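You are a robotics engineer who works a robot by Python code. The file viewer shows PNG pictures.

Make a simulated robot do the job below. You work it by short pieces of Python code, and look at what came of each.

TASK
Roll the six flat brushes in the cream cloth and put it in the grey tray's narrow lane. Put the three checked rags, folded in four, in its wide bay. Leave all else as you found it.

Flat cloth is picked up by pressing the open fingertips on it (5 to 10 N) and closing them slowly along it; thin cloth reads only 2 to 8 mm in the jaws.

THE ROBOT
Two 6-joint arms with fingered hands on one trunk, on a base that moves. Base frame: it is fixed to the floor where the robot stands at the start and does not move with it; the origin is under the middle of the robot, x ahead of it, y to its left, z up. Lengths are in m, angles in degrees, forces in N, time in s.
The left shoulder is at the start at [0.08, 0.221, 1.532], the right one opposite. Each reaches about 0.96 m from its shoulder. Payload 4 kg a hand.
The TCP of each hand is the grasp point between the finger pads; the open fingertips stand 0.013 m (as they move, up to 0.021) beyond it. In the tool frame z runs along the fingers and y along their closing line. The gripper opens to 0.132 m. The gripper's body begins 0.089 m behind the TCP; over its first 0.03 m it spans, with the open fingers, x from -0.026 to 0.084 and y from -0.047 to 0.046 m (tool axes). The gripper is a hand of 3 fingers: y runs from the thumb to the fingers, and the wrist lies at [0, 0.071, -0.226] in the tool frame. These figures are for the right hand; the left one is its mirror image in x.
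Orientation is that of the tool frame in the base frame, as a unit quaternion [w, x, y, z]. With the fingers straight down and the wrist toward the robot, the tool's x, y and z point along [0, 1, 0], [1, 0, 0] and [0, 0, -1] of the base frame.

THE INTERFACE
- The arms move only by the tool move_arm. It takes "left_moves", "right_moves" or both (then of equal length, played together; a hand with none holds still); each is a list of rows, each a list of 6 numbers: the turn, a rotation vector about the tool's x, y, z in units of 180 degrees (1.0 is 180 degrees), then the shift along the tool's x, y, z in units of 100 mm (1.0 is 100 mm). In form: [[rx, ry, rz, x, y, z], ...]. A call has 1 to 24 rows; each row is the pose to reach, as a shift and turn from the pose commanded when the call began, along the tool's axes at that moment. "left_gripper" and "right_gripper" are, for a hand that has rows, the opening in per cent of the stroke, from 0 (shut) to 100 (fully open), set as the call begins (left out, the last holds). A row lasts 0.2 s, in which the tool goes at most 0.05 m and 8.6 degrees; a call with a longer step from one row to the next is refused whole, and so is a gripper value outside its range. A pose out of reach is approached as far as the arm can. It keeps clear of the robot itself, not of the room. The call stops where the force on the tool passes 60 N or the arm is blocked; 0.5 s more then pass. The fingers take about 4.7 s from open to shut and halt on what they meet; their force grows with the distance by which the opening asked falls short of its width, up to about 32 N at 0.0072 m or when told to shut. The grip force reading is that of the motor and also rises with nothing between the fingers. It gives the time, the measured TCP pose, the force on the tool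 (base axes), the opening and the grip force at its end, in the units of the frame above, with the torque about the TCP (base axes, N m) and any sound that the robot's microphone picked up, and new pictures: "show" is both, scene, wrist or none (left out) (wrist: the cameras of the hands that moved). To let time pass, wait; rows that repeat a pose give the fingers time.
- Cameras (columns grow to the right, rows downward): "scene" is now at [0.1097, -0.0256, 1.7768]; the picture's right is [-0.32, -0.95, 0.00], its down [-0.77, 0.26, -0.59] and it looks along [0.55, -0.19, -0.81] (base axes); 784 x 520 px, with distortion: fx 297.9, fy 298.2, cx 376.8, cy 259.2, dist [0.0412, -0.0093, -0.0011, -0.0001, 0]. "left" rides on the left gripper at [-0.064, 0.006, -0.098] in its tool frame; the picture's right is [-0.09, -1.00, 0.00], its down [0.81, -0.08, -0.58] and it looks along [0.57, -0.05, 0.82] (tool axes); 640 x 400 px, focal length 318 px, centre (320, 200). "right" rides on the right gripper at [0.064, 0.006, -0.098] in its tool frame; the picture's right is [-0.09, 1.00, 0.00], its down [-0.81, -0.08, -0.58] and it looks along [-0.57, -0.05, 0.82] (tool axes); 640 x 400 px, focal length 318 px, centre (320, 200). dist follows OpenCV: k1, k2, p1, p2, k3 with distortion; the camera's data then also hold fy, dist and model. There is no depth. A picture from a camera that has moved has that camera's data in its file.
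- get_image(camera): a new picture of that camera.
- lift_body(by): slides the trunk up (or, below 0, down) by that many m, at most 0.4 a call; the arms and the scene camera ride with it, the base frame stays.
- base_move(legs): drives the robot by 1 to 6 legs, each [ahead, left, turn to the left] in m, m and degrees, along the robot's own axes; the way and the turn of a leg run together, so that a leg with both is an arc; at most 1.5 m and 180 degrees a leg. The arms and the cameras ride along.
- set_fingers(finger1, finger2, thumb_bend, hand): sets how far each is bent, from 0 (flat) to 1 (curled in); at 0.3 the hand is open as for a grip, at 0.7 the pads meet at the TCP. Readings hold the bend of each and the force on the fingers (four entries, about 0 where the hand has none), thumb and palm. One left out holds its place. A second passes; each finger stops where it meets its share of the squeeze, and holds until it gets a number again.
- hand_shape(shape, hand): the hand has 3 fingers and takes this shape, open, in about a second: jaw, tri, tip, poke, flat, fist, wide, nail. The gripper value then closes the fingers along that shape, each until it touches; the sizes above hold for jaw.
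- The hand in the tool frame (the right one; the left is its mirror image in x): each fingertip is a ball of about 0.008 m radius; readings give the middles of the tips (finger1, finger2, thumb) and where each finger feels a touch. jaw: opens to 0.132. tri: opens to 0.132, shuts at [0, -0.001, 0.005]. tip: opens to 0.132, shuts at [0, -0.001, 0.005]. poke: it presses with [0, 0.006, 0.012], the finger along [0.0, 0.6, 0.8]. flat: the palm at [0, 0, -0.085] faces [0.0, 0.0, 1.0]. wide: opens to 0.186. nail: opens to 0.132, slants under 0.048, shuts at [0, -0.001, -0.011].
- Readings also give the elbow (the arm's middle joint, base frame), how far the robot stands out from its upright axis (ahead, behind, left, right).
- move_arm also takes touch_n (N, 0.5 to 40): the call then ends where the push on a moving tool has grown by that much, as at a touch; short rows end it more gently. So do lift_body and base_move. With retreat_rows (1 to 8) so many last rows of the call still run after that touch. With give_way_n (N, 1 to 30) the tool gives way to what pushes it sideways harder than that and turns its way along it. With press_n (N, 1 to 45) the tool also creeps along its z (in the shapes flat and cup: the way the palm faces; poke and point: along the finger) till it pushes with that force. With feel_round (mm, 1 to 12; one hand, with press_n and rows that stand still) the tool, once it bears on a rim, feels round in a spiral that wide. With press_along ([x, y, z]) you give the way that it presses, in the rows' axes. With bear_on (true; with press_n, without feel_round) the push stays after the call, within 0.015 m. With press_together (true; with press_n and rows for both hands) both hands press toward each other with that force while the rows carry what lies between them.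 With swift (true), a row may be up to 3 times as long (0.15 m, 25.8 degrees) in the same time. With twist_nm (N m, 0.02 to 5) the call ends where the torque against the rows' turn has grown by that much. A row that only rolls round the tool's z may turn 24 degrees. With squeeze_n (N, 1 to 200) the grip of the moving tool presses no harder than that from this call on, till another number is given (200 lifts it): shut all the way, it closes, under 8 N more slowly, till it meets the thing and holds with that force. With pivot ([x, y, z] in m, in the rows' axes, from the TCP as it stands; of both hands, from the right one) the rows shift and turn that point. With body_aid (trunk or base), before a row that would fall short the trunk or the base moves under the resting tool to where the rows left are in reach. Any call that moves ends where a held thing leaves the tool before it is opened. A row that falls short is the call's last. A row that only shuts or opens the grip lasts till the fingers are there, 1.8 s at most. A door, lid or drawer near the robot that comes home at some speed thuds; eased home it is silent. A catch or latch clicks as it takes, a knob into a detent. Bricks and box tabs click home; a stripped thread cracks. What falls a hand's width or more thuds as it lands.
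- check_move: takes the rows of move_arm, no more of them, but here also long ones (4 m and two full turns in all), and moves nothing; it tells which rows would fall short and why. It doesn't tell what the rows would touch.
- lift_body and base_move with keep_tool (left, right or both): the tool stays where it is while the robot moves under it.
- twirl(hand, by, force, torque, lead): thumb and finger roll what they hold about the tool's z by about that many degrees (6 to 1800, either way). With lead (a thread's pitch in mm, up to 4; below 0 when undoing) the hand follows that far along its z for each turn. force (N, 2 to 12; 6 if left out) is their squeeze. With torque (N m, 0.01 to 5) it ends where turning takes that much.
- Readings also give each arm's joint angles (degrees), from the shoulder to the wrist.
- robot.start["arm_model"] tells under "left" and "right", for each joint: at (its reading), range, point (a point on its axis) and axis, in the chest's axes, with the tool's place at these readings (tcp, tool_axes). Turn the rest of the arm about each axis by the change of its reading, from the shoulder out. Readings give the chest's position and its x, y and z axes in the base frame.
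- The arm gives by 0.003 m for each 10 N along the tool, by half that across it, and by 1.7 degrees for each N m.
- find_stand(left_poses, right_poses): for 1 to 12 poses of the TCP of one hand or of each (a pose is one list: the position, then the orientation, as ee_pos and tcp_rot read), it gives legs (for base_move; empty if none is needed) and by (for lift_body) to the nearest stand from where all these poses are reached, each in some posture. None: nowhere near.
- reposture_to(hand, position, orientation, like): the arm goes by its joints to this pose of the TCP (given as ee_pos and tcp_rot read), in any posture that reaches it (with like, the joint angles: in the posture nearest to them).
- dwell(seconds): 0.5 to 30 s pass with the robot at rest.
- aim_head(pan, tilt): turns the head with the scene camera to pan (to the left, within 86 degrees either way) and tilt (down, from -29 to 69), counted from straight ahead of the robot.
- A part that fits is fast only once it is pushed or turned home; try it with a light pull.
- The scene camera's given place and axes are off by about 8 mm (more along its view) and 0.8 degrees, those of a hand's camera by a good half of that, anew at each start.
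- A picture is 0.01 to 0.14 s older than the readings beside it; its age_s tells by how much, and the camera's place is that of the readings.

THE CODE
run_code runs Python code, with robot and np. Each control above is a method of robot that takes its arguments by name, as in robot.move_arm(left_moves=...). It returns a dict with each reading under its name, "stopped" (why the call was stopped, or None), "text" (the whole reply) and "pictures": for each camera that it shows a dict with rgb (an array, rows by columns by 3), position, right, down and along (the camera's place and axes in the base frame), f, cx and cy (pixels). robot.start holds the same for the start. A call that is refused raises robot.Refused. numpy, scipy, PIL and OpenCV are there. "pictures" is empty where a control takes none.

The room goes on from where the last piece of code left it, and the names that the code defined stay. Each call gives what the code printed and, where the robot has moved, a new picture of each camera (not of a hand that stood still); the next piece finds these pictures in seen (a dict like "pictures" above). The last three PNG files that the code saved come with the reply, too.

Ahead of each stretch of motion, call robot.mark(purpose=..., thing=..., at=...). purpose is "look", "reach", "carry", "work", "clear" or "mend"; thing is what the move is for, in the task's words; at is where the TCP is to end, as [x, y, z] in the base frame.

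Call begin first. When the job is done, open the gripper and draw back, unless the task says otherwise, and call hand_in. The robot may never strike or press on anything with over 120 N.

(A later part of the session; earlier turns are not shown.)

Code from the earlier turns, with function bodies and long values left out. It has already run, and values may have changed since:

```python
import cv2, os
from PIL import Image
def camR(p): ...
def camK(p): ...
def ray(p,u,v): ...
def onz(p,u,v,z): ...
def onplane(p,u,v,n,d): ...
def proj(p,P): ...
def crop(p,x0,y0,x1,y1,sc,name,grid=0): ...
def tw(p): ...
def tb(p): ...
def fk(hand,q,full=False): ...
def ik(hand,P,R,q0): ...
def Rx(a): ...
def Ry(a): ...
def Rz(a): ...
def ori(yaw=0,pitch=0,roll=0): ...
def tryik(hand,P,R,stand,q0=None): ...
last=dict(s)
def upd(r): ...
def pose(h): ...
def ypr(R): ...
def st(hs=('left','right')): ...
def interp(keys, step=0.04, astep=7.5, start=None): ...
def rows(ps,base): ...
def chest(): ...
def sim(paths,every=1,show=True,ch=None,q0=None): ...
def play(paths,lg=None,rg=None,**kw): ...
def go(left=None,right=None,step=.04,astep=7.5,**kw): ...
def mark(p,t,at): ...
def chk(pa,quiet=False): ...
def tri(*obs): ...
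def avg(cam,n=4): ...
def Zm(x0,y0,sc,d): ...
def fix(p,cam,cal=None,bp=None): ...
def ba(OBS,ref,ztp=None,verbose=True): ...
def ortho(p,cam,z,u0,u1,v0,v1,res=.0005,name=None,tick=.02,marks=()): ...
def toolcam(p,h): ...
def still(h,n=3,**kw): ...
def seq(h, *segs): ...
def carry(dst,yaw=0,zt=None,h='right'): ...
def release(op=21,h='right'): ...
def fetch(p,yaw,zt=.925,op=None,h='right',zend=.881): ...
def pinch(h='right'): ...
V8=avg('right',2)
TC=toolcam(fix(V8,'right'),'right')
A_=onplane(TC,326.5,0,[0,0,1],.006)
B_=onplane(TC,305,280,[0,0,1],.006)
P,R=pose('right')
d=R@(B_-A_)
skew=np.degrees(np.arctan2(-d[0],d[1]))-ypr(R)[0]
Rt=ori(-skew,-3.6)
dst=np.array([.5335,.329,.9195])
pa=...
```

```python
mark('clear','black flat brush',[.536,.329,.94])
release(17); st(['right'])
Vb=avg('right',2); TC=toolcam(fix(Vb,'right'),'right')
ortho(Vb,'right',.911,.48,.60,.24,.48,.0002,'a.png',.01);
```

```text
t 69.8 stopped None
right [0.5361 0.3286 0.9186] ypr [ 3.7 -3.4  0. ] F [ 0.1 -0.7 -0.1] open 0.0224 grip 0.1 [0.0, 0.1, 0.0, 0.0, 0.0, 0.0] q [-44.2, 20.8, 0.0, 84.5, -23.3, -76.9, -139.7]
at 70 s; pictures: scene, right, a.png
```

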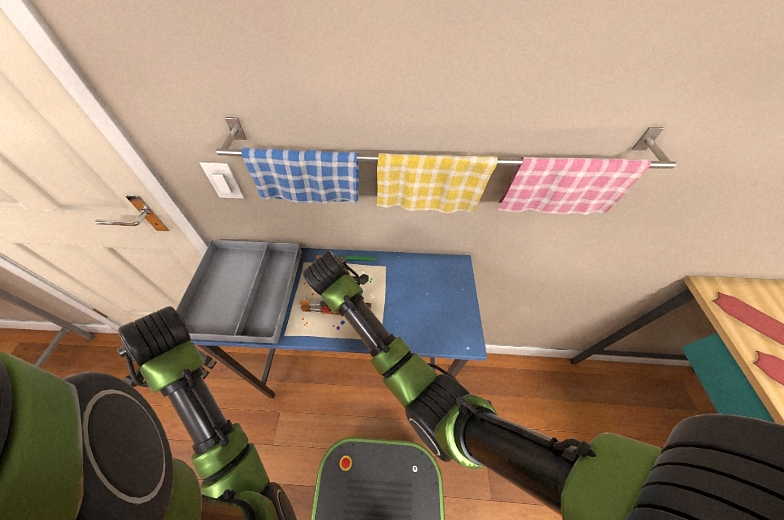

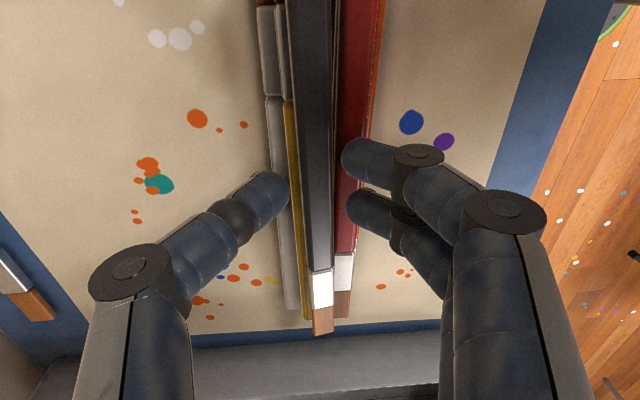

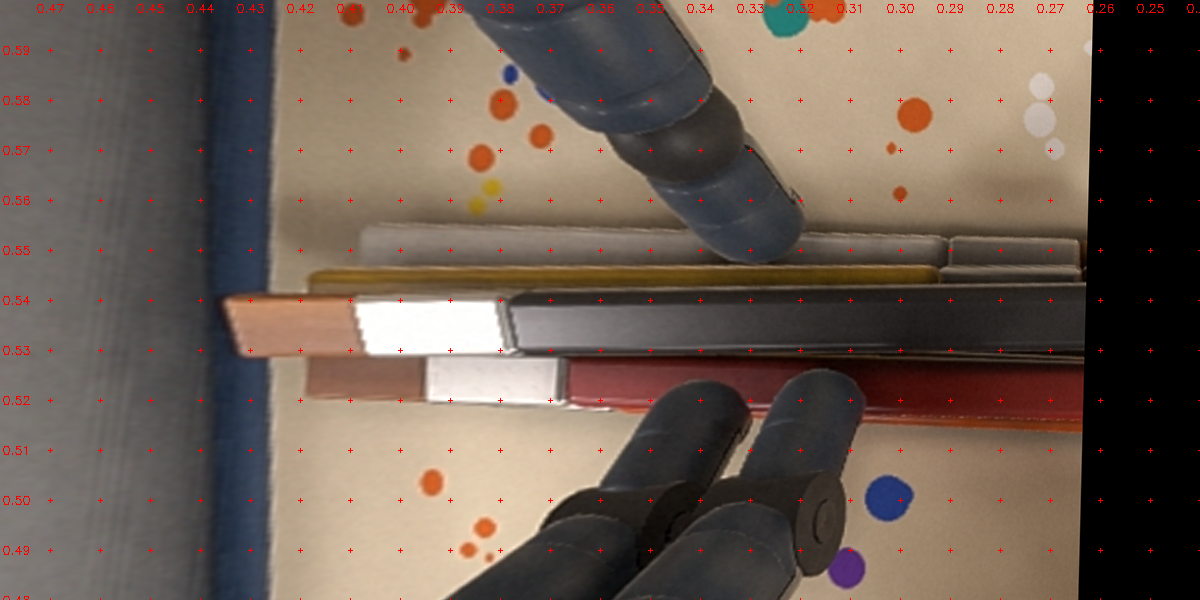

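```python
P,R=pose('right')
play(seq('right',(P+[0,0,.022],R,.011)))
mark('reach','green flat brush',[.661,.30,.903])
pa=seq('right',([.58,.32,.95],ori(1),.04),([.655,.30,.935],ori(0),.03),([.661,.30,.916],ori(0),.01))
if chk(pa,True): play(pa,rg=73)
st(['right']); print(last['right_fingertips'])
V9=avg('right',2)
ortho(V9,'right',.890,.62,.78,0.22,.48,.0002,'a.png',.01);
```

```text
t 72.6 stopped None
right [0.6609 0.3002 0.9158] ypr [ 0.1 -0.5 -0.3] F [-0.2 -0.3  0.1] open 0.0966 grip 0.0 [0.0, 0.0, 0.0, 0.0, 0.0, 0.0] q [-34.8, 33.2, 0.0, 63.9, -23.9, -65.0, -141.3]
[[0.0122, 0.0563, 0.0046], [-0.0122, 0.0566, 0.0051], [-0.0007, -0.0569, 0.0043]]
at 73 s; pictures: scene, right, a.png
```

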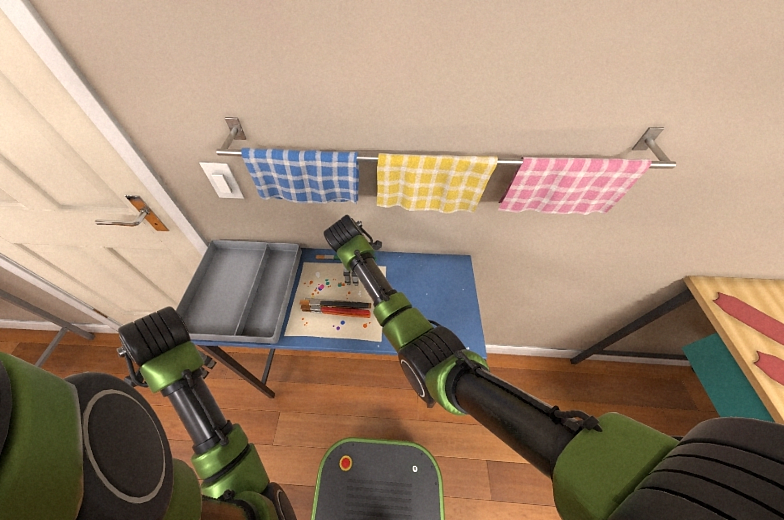

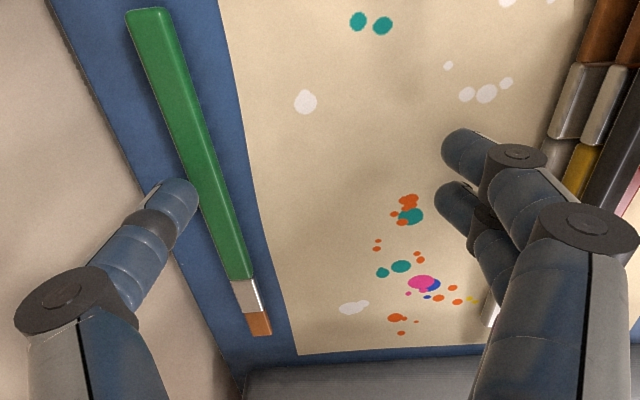

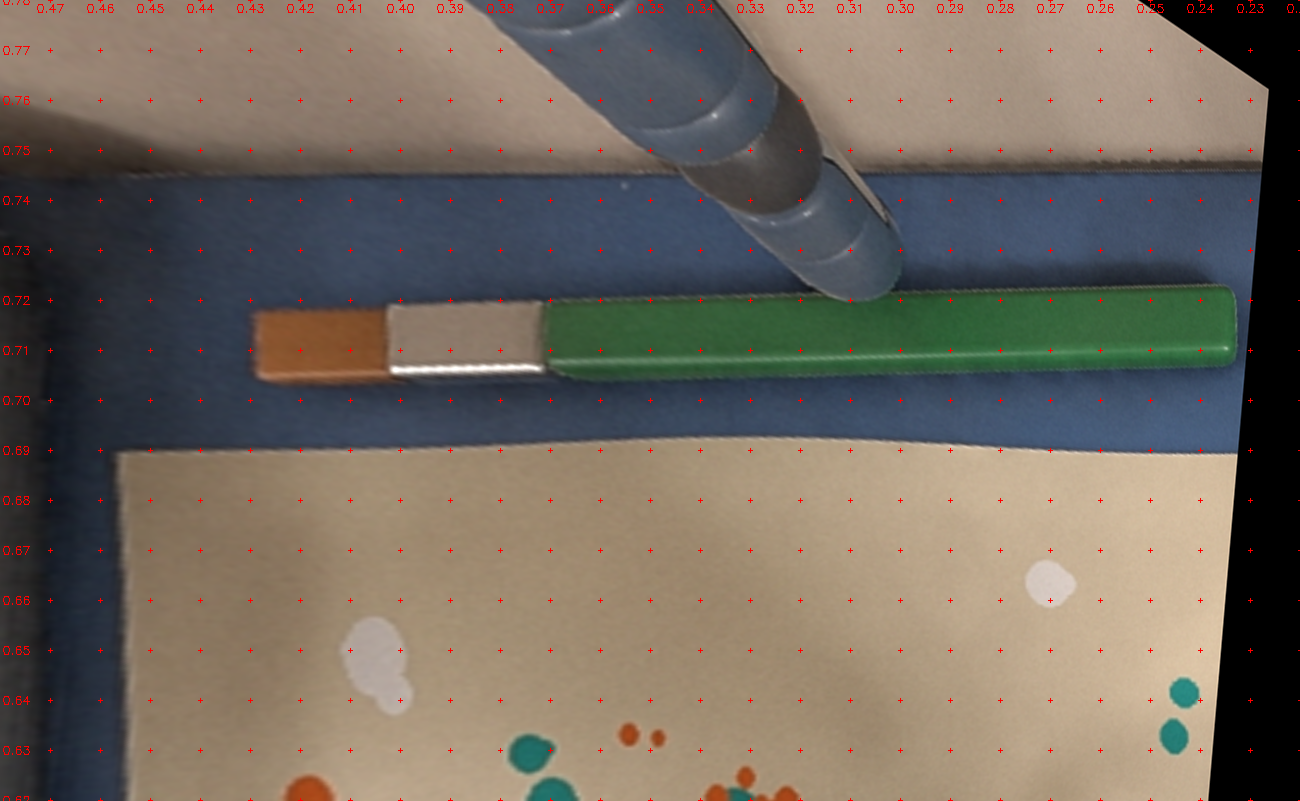

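```python
go(right=[(np.array([.6585,.30,.9035]),ori(0))],step=.007)
still('right',3,press_n=3); st(['right']); print(last['right_touch'])
P,R=pose('right')
mark('work','green flat brush',[.659,.055,P[2]])
pa=seq('right',([P[0]+.001,.28,P[2]],R,.01),([P[0]+.002,.19,P[2]],R,.018))
if chk(pa,True): play(pa,press_n=3)
st(['right']); print(last['right_touch'])
```

```text
t 74.6 stopped None
right [0.6589 0.3001 0.9012] ypr [0.1 0.5 0.1] F [-0.5 -0.4  1.9] open 0.0966 grip 0.2 [0.0, 0.0, 0.1, 0.0, 1.8, 0.0] q [-35.0, 32.1, 0.0, 63.0, -24.8, -62.4, -139.7]
[None, None, [0.0044, -0.0614, 0.0134]]
t 77.0 stopped None
right [0.6604 0.1895 0.8977] ypr [0.1 0.3 0.1] F [-0.3 -0.7  0. ] open 0.0979 grip 0.0 [0.1, 0.0, 0.0, 0.0, 0.0, 0.1] q [-24.9, 22.5, 0.0, 77.8, -17.7, -63.7, -152.3]
[None, None, [0.0044, -0.0614, 0.0134]]
at 77 s; pictures: scene, right
```

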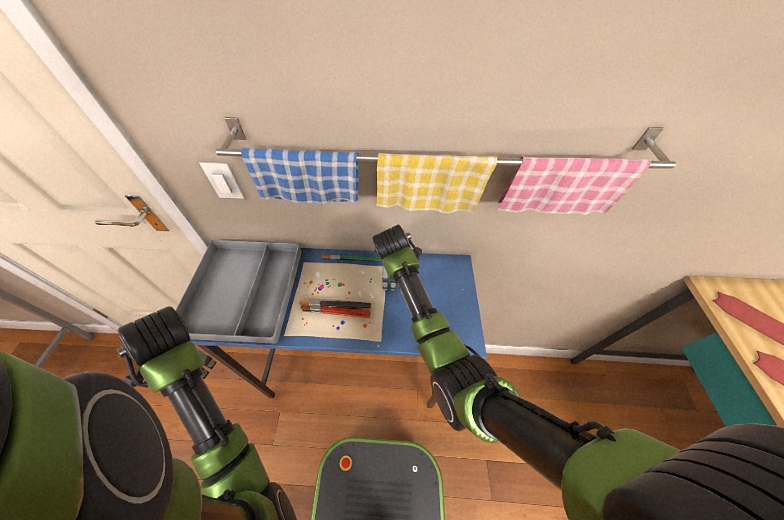

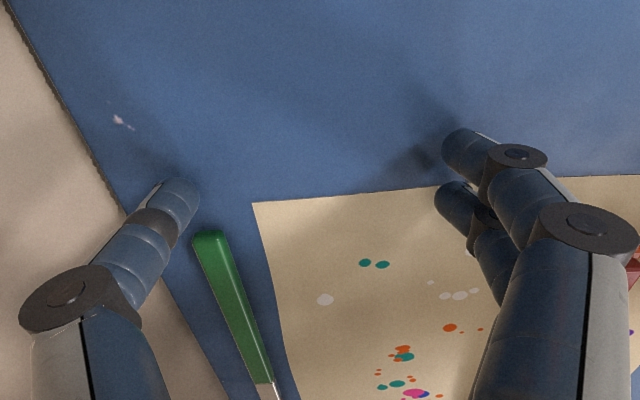

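```python
mark('mend','green flat brush',[.635,.27,.90])
P,R=pose('right')
pa=seq('right',(P+[-.005,0,.018],R,.01),([.634,.27,.918],ori(0,3),.03))
if chk(pa,True): play(pa)
upd(robot.set_fingers(finger1=.55,finger2=.55,thumb_bend=.27,hand='right'))
st(['right']); print(last['right_fingertips'])
P,R=pose('right'); print([P+R@np.array(t) for t in last['right_fingertips']])
V9=avg('right',2)
ortho(V9,'right',.890,.62,.78,0.18,.44,.0002,'a.png',.01);
```

```text
t 80.0 stopped None
right [0.634  0.2702 0.9186] ypr [0.1 2.8 0.2] F [-0.1 -0.5 -0.1] open 0.0835 grip 0.1 [0.0, 0.0, 0.0, 0.1, 0.1, 0.0] q [-34.5, 24.2, 0.0, 78.2, -24.7, -66.9, -142.9]
[[0.0118, 0.0402, 0.0067], [-0.0116, 0.0397, 0.0064], [-0.0001, -0.0578, 0.0057]]
[array([0.5942, 0.2584, 0.9099]), array([0.5947, 0.2818, 0.9103]), array([0.692 , 0.2704, 0.9157])]
at 80 s; pictures: scene, right, a.png
```

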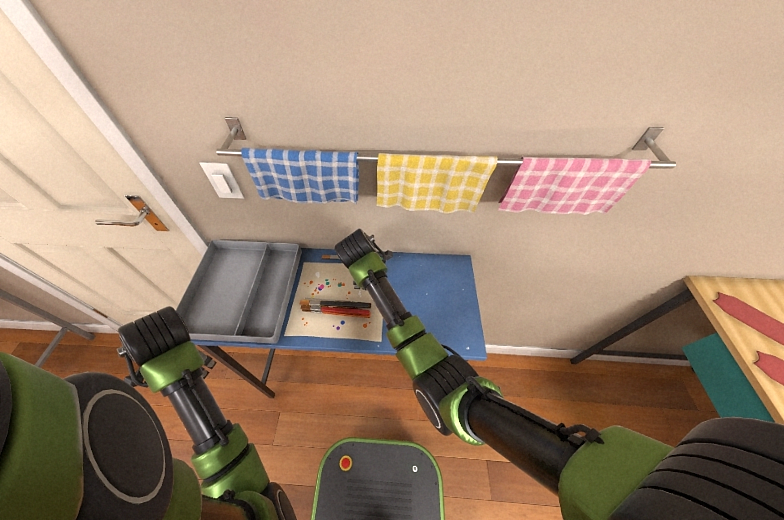

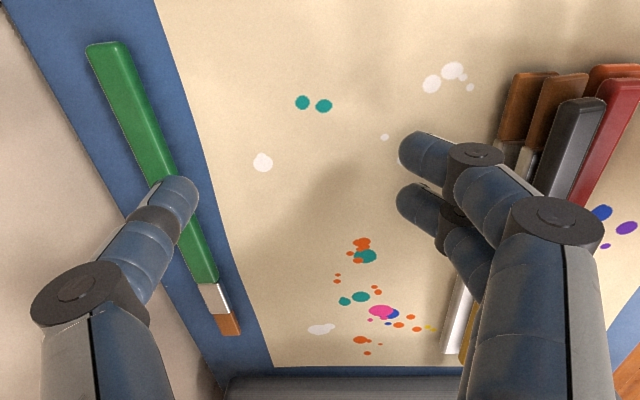

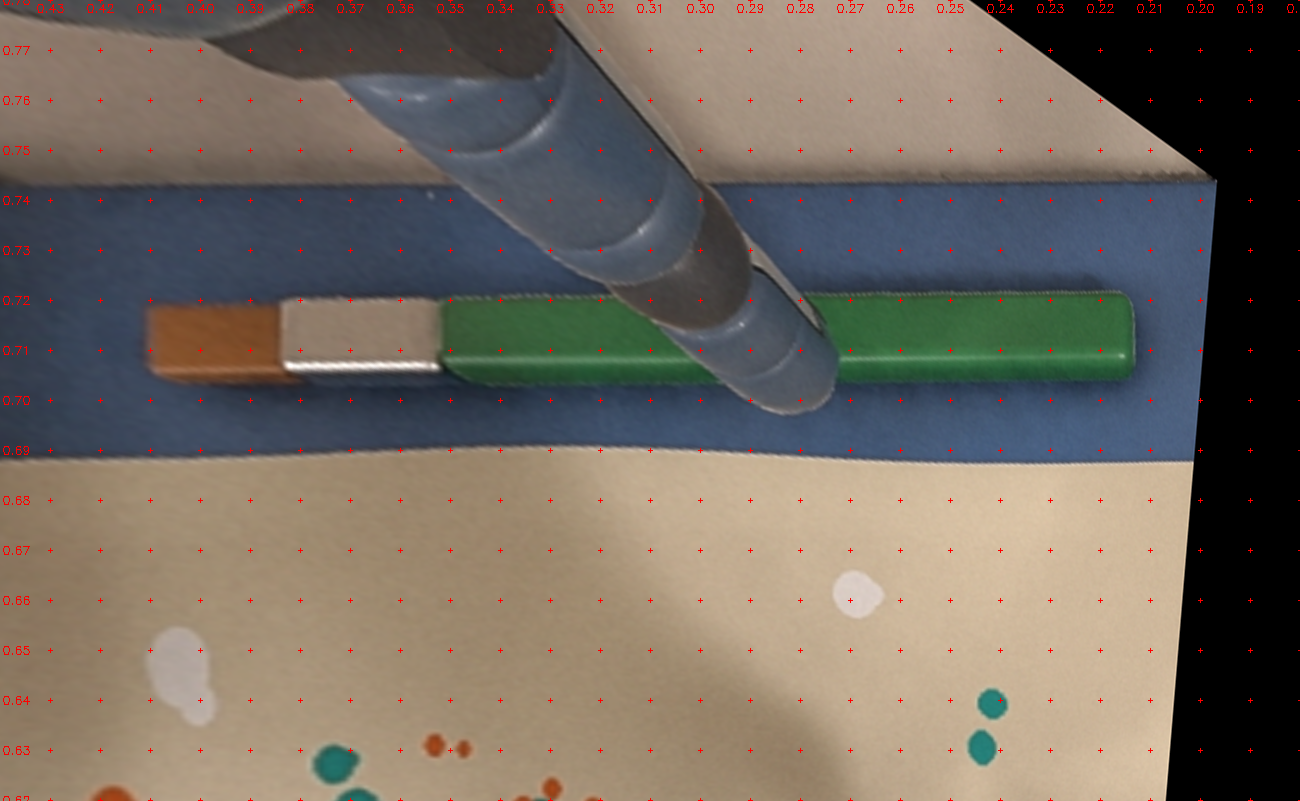

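```python
upd(robot.set_fingers(thumb_bend=.12,hand='right'))
st(['right']); print(last['right_fingertips'])
P,R=pose('right'); print([P+R@np.array(t) for t in last['right_fingertips']])
```

```text
t 81.4 stopped None
right [0.634  0.2702 0.9186] ypr [0.1 2.8 0.2] F [-0.4 -0.7  0.2] open 0.097 grip 0.1 [0.1, 0.0, 0.0, 0.1, 0.0, 0.0] q [-34.5, 24.2, 0.0, 78.2, -24.7, -66.9, -142.9]
[[0.0117, 0.034, 0.0048], [-0.0115, 0.0337, 0.0048], [0.0004, -0.0787, 0.001]]
[array([0.6003, 0.2585, 0.9121]), array([0.6006, 0.2817, 0.9122]), array([0.7127, 0.2699, 0.9214])]
at 81 s; pictures: scene, right
```

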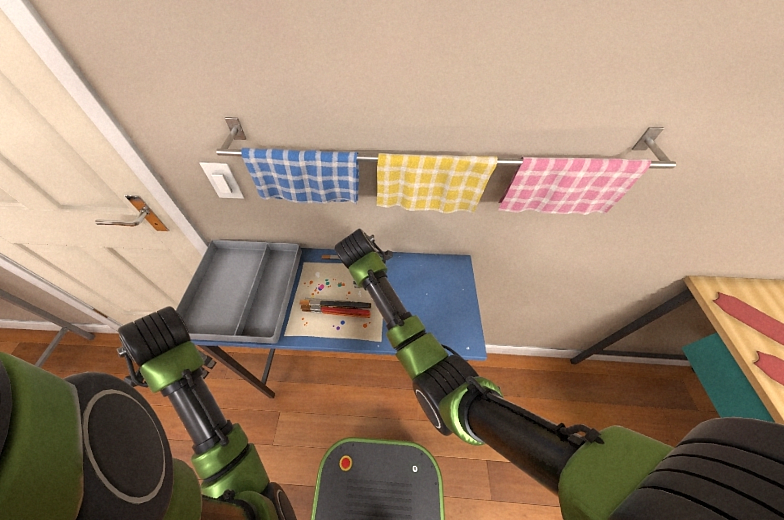

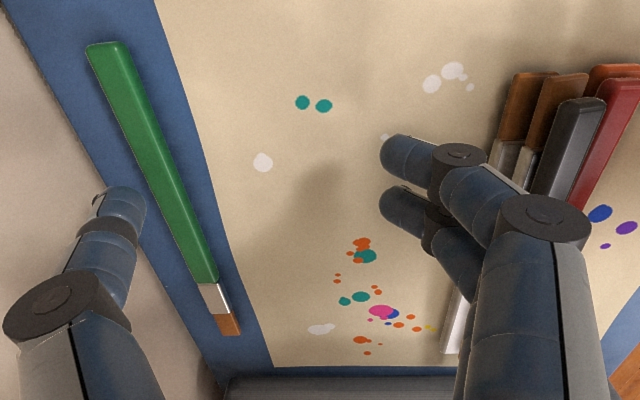

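```python
go(right=[(np.array([.6362,.27,.9005]),ori(0,0))],step=.009)
still('right',4,press_n=4); st(['right']); print(last['right_touch'])
P,R=pose('right')
mark('work','green flat brush',[.636,.045,P[2]])
pa=seq('right',([P[0],.255,P[2]],R,.008),([P[0],.195,P[2]],R,.015))
if chk(pa,True): play(pa,press_n=4)
st(['right']); print(last['right_touch'])
```

```text
t 83.8 stopped None
right [0.6361 0.2704 0.8948] ypr [ 0.1  0.2 -0.1] F [-0.3 -0.7  1.6] open 0.1072 grip 0.0 [0.0, 0.0, 0.0, 0.0, 0.0, 0.1] q [-33.9, 25.8, 0.0, 72.3, -23.5, -64.9, -142.4]
[None, None, [0.0044, -0.0614, 0.0134]]
t 85.6 stopped None
right [0.6365 0.1962 0.8944] ypr [0.  0.1 0.1] F [-0.   1.5  4.9] open 0.1072 grip 0.0 [0.0, 0.0, 0.0, 0.1, 0.1, 0.0] q [-26.7, 19.6, 0.0, 81.5, -18.6, -65.4, -150.8]
[None, None, [0.0044, -0.0614, 0.0134]]
at 86 s; pictures: scene, right
```

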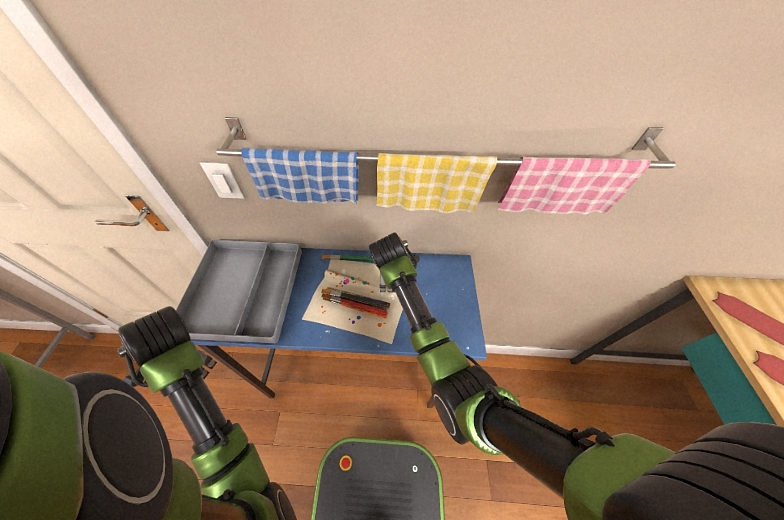

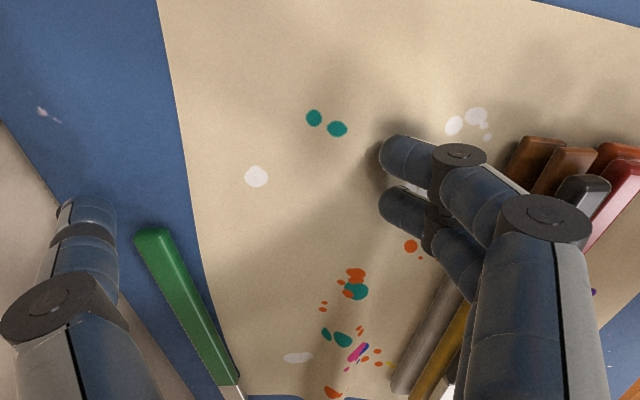

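```python
def upd(r):
    for k in ('left_touch','right_touch'): last[k]=None
    for k,v in r.items():
        if k!='pictures': last[k]=v
    return r
def tips(h):
    P,R=pose(h); return np.array([P+R@np.array(t) for t in last[h+'_fingertips']])
print(last['right_fingertips'],last['right_bend']); print(tips('right'))
S4=avg('scene'); V10=avg('right',2); L4=avg('left',2)
ortho(S4,'scene',.885,.40,.78,0.0,.52,.0004,'a.png');
ortho(V10,'right',.885,.48,.78,0.1,.48,.0003,'b.png');
Image.fromarray(L4['rgb']).save('c.png')
```

```text
[[0.0117, 0.034, 0.0048], [-0.0115, 0.0337, 0.0048], [-0.0001, -0.0891, -0.0028]] [0.55, 0.55, 0.27]
[[0.6025 0.1845 0.8895]
 [0.6028 0.2077 0.8896]
 [0.7256 0.1963 0.8973]]
at 86 s; pictures: a.png, b.png, c.png
```

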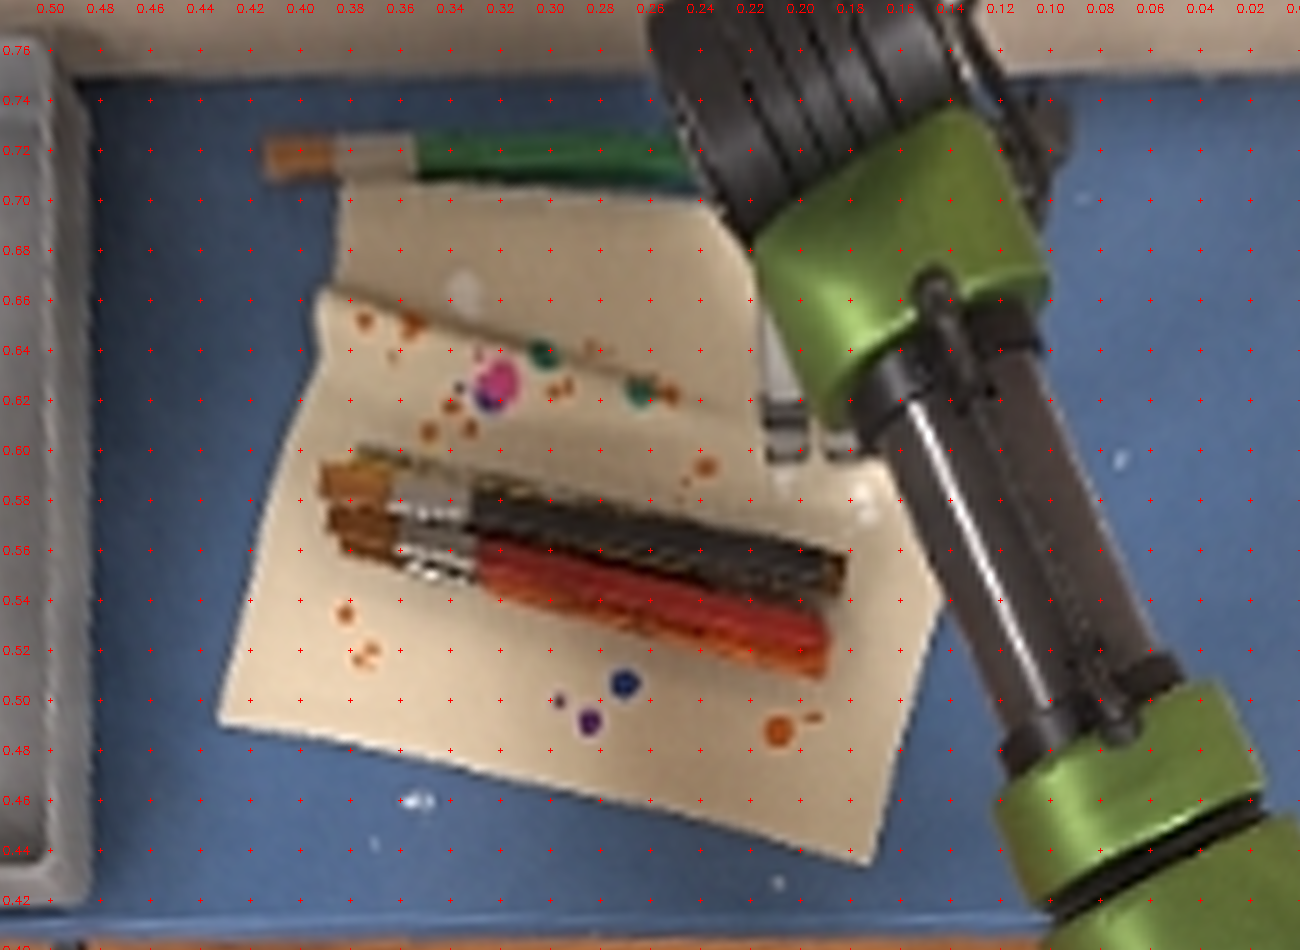

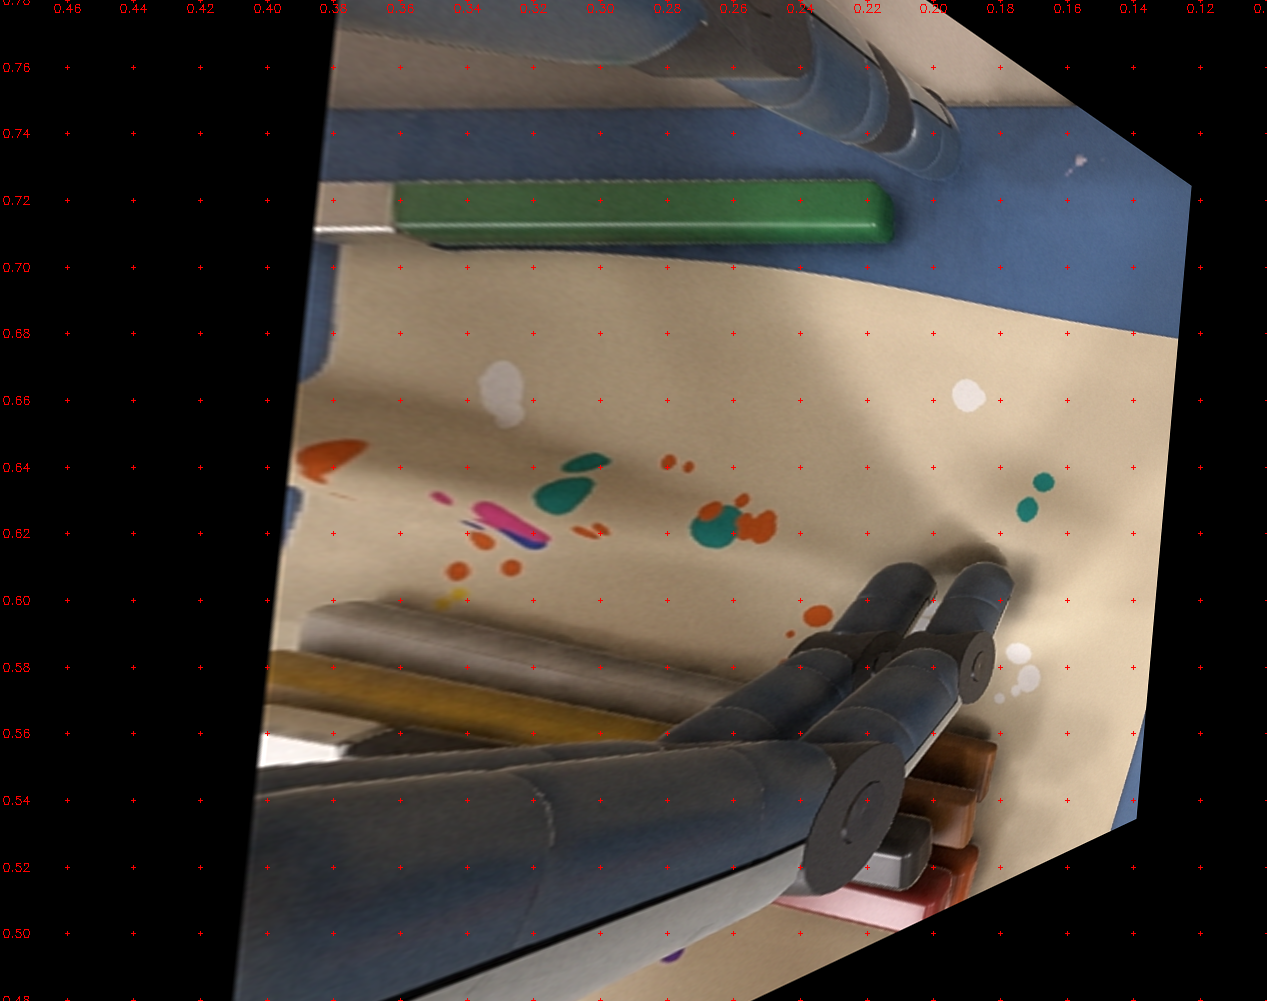

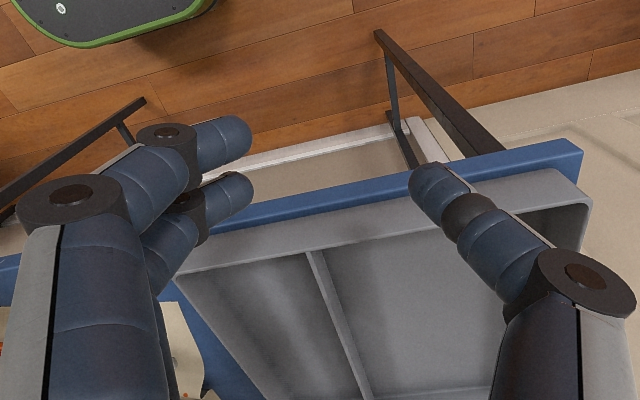

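```python
mark('mend','cream cloth',[.549,.255,.895])
P,R=pose('right')
pa=seq('right',(P+[0,0,.02],R,.01),([.62,.205,.945],ori(-3),.03),([.56,.25,.945],ori(-12),.03),([.549,.255,.925],ori(-12),.02))
if chk(pa,True): play(pa,rg=72)
st(['right']); print(tips('right'))
V11=avg('right',2)
ortho(V11,'right',.885,.42,.74,0.14,.46,.0003,'b.png',marks=tips('right'));
```

```text
t 87.8 stopped None
right [0.5485 0.2537 0.9229] ypr [-12.    0.3  -0.1] F [ 0.2 -0.2  0.1] open 0.0957 grip 0.0 [0.0, 0.0, 0.1, 0.1, 0.1, 0.1] q [-39.6, 15.1, 0.0, 92.9, -31.0, -81.5, -131.0]
[[0.4911 0.2535 0.9174]
 [0.4963 0.2773 0.9175]
 [0.6036 0.2424 0.9187]]
at 88 s; pictures: scene, right, b.png
```

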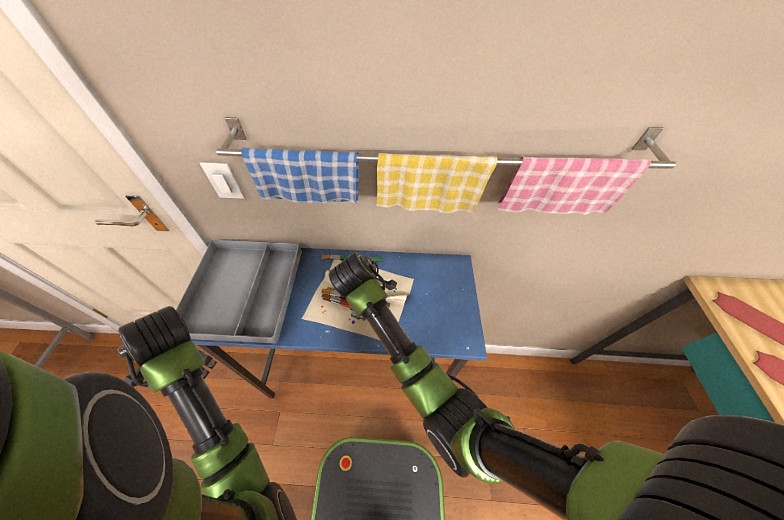

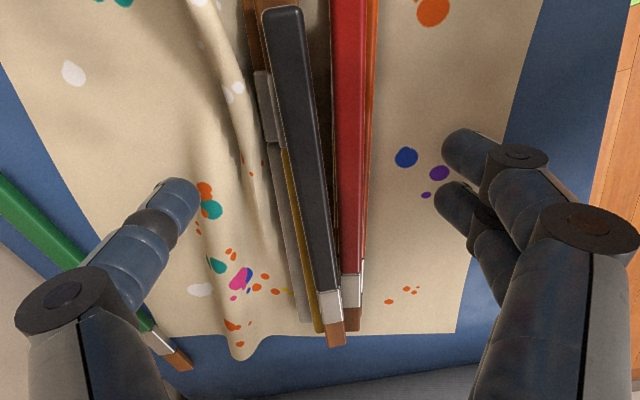

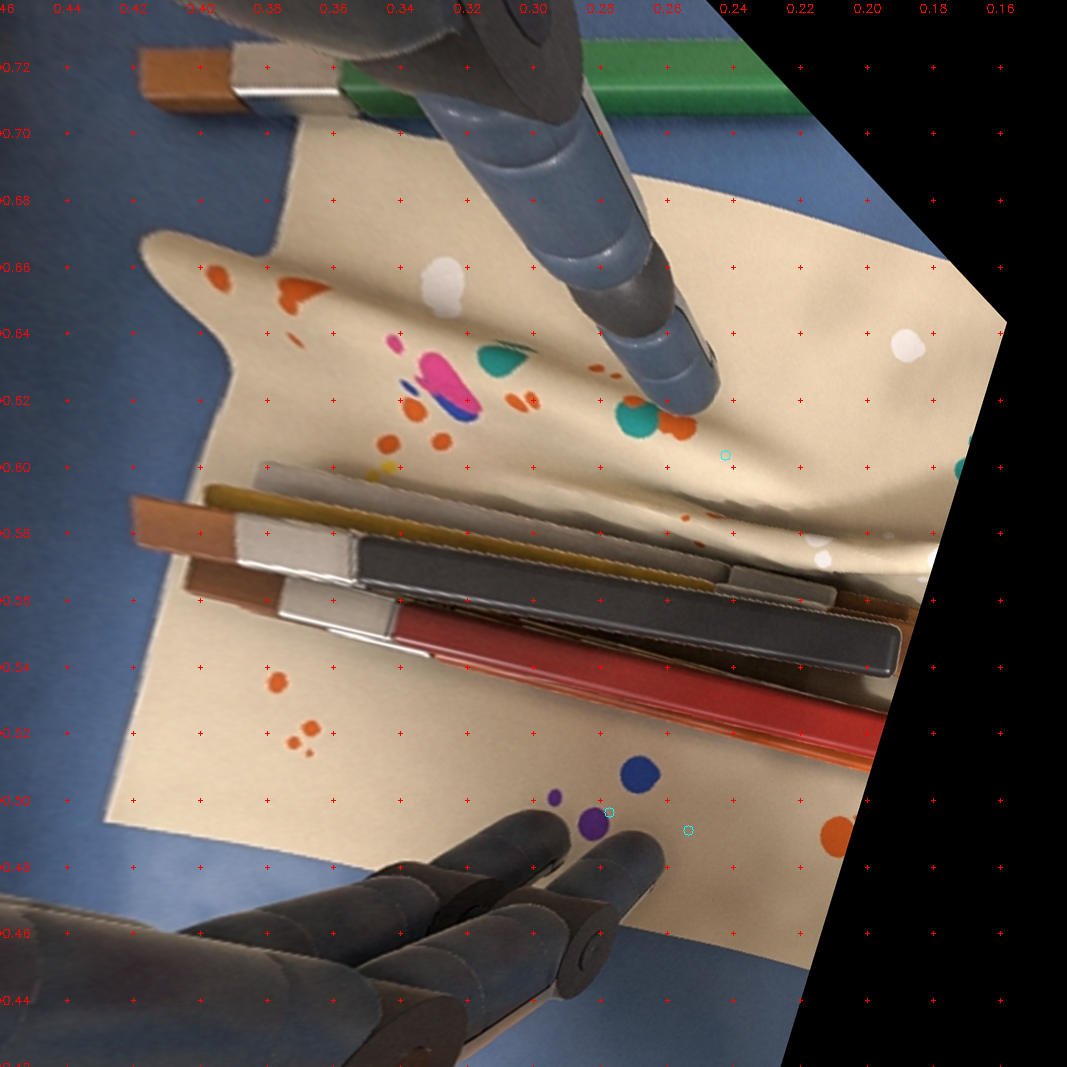

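```python
pa=seq('right',([.566,.25,.922],ori(-12),.004),([.566,.25,.897],ori(-12),.009))
if chk(pa,True): play(pa,rg=100)
still('right',4,press_n=6); st(['right']); print(last['right_touch']); print(tips('right'))
```

```text
t 91.3 stopped None
right [0.5667 0.2501 0.8926] ypr [-11.9  -0.1  -0.2] F [-1.2 -0.8  6.4] open 0.1315 grip 0.2 [0.2, 0.1, 0.0, 0.1, 0.0, 0.0] q [-37.7, 16.5, 0.0, 85.8, -30.5, -76.1, -129.8]
None
[[0.4912 0.2531 0.8879]
 [0.4959 0.2771 0.8878]
 [0.6408 0.2351 0.8891]]
at 91 s; pictures: scene, right
```

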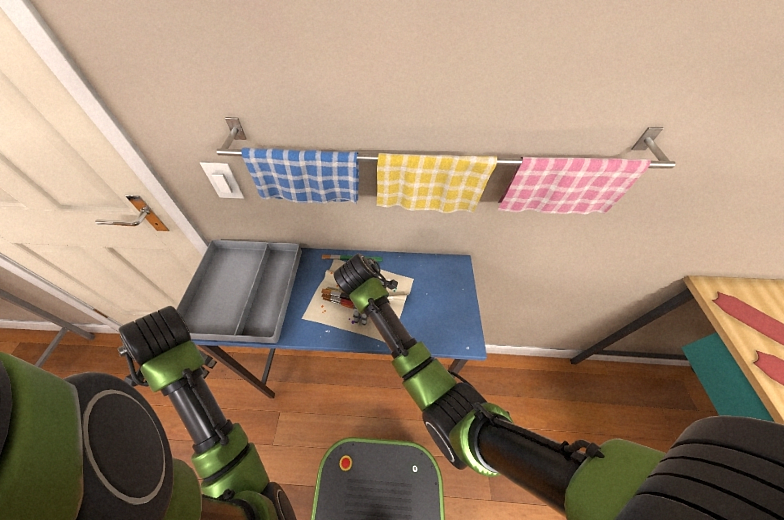

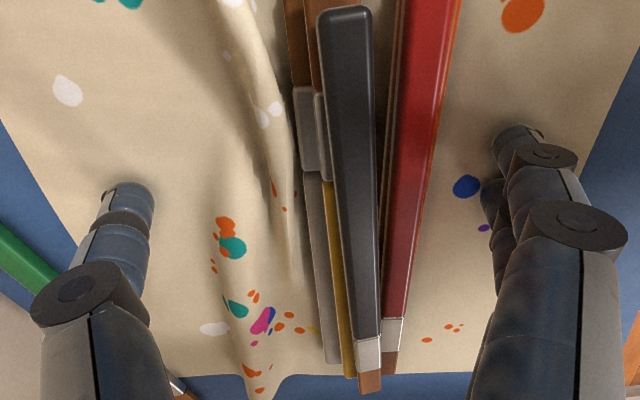

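```python
P,R=pose('right')
mark('mend','cream cloth',[.551,.088,P[2]])
pa=seq('right',([.562,.235,P[2]],ori(-10,-.6),.008),([.554,.18,P[2]],ori(-4,-.6),.014),([.551,.10,P[2]],ori(0,-.6),.016),([.551,.088,P[2]],ori(0,-.6),.007))
if chk(pa,True): play(pa,press_n=6)
st(['right']); print(tips('right'))
S4=avg('scene'); V12=avg('right',2)
ortho(S4,'scene',.885,.40,.78,-.08,.48,.0004,'a.png');
```

```text
t 94.7 stopped None
right [0.5505 0.0895 0.8929] ypr [-0.3 -0.   0.7] F [-0.7  2.   6.5] open 0.1315 grip 0.1 [0.2, 0.0, 0.0, 0.0, 0.2, 0.0] q [-18.0, 1.2, 0.0, 105.3, -12.1, -68.3, -160.7]
[[0.4759 0.0788 0.8871]
 [0.477  0.1017 0.8878]
 [0.6256 0.0894 0.8881]]
at 95 s; pictures: scene, right, a.png
```

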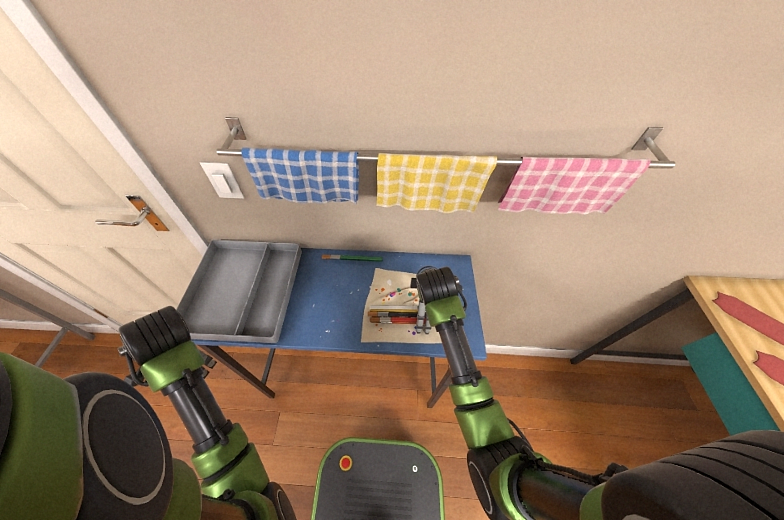

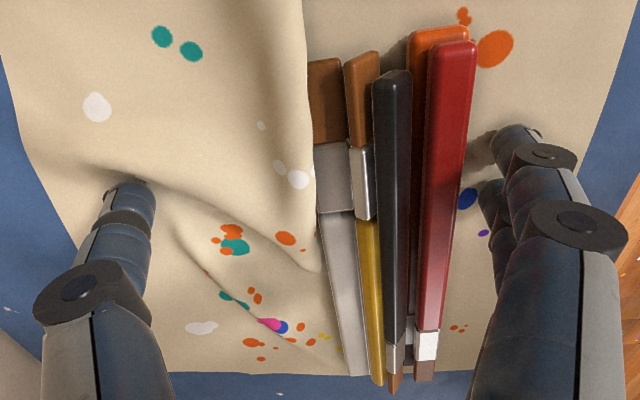

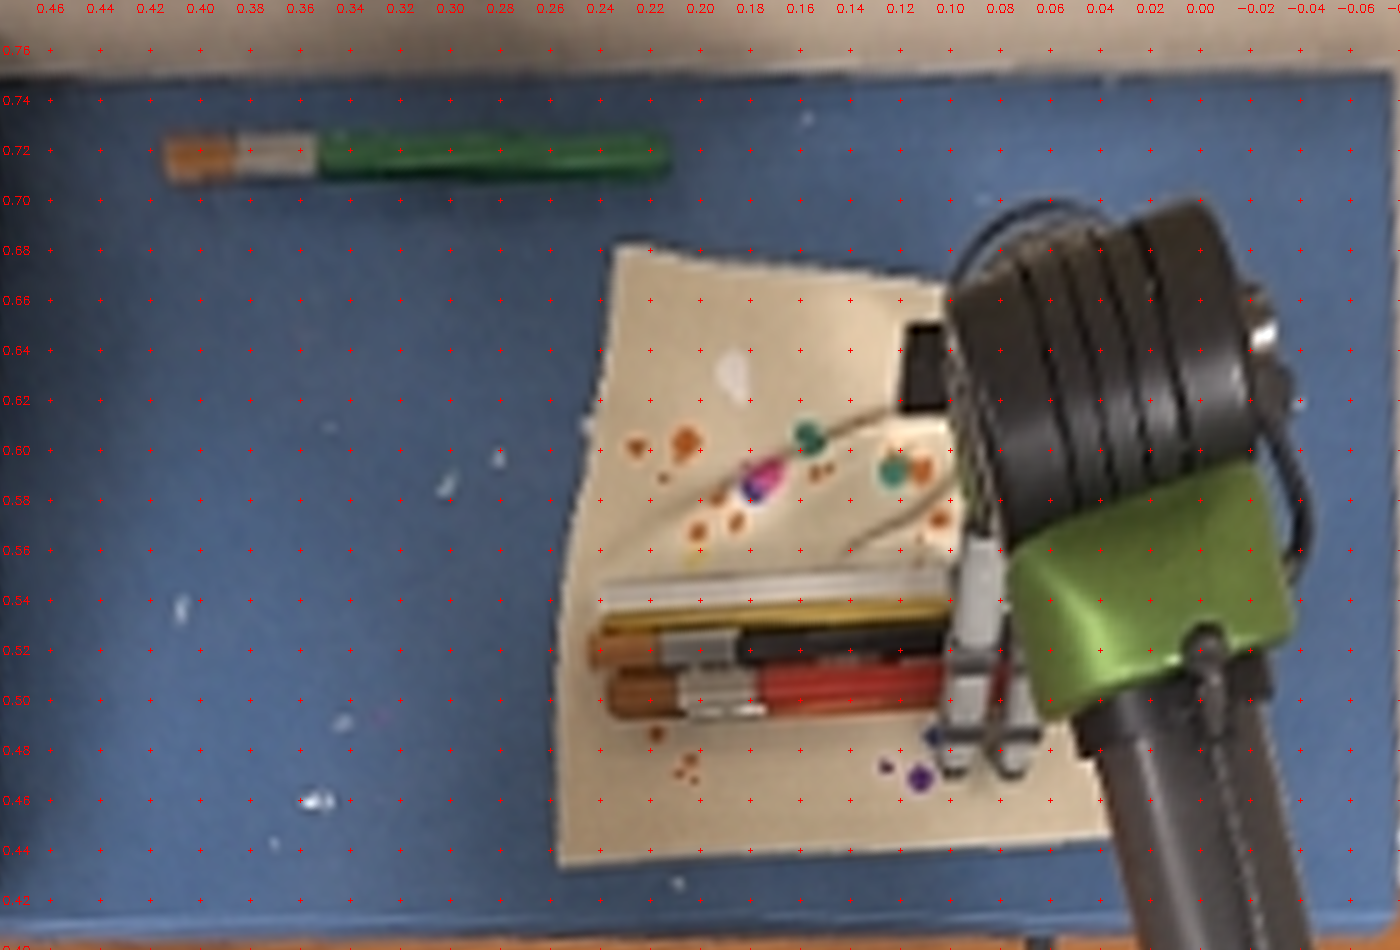

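```python
mark('reach','green flat brush',[.672,.318,.895])
P,R=pose('right')
play(seq('right',(P+[0,0,.02],R,.01),(P+[0,0,.05],ori(0),.02)))
V13=avg('right',3); st(['right'])
pa=seq('right',([.60,.22,.955],ori(0),.04),([.665,.31,.935],ori(0),.035),([.674,.318,.912],ori(0,0),.015))
if chk(pa,True): play(pa,rg=75)
st(['right']); print(tips('right'))
S4=avg('scene'); V14=avg('right',2)
ortho(S4,'scene',.885,.40,.78,-.08,.48,.0004,'a.png');
ortho(V14,'right',.890,.62,.78,0.22,.44,.0002,'b.png',.01,marks=tips('right'));
Image.fromarray(cv2.resize(V13['rgb'],None,fx=2,fy=2,interpolation=cv2.INTER_CUBIC)).save('c.png')
```

```text
t 95.9 stopped None
right [0.5504 0.088  0.9393] ypr [-0.1 -0.5 -0.3] F [-0.3 -0.3 -0.7] open 0.1315 grip 0.0 [0.0, 0.0, 0.1, 0.0, 0.0, 0.1] q [-18.3, 3.2, 0.0, 111.2, -12.3, -76.7, -162.8]
t 98.5 stopped None
right [0.6736 0.3188 0.9116] ypr [-0.1 -0.3 -0.1] F [-0.4 -0.5  0.2] open 0.0998 grip 0.1 [0.0, 0.0, 0.0, 0.0, 0.0, 0.1] q [-35.6, 37.3, 0.0, 56.1, -25.2, -61.9, -138.4]
[[0.6161 0.3074 0.9065]
 [0.6151 0.3313 0.9068]
 [0.733  0.3184 0.9065]]
at 98 s; pictures: scene, right, a.png, b.png, c.png
```

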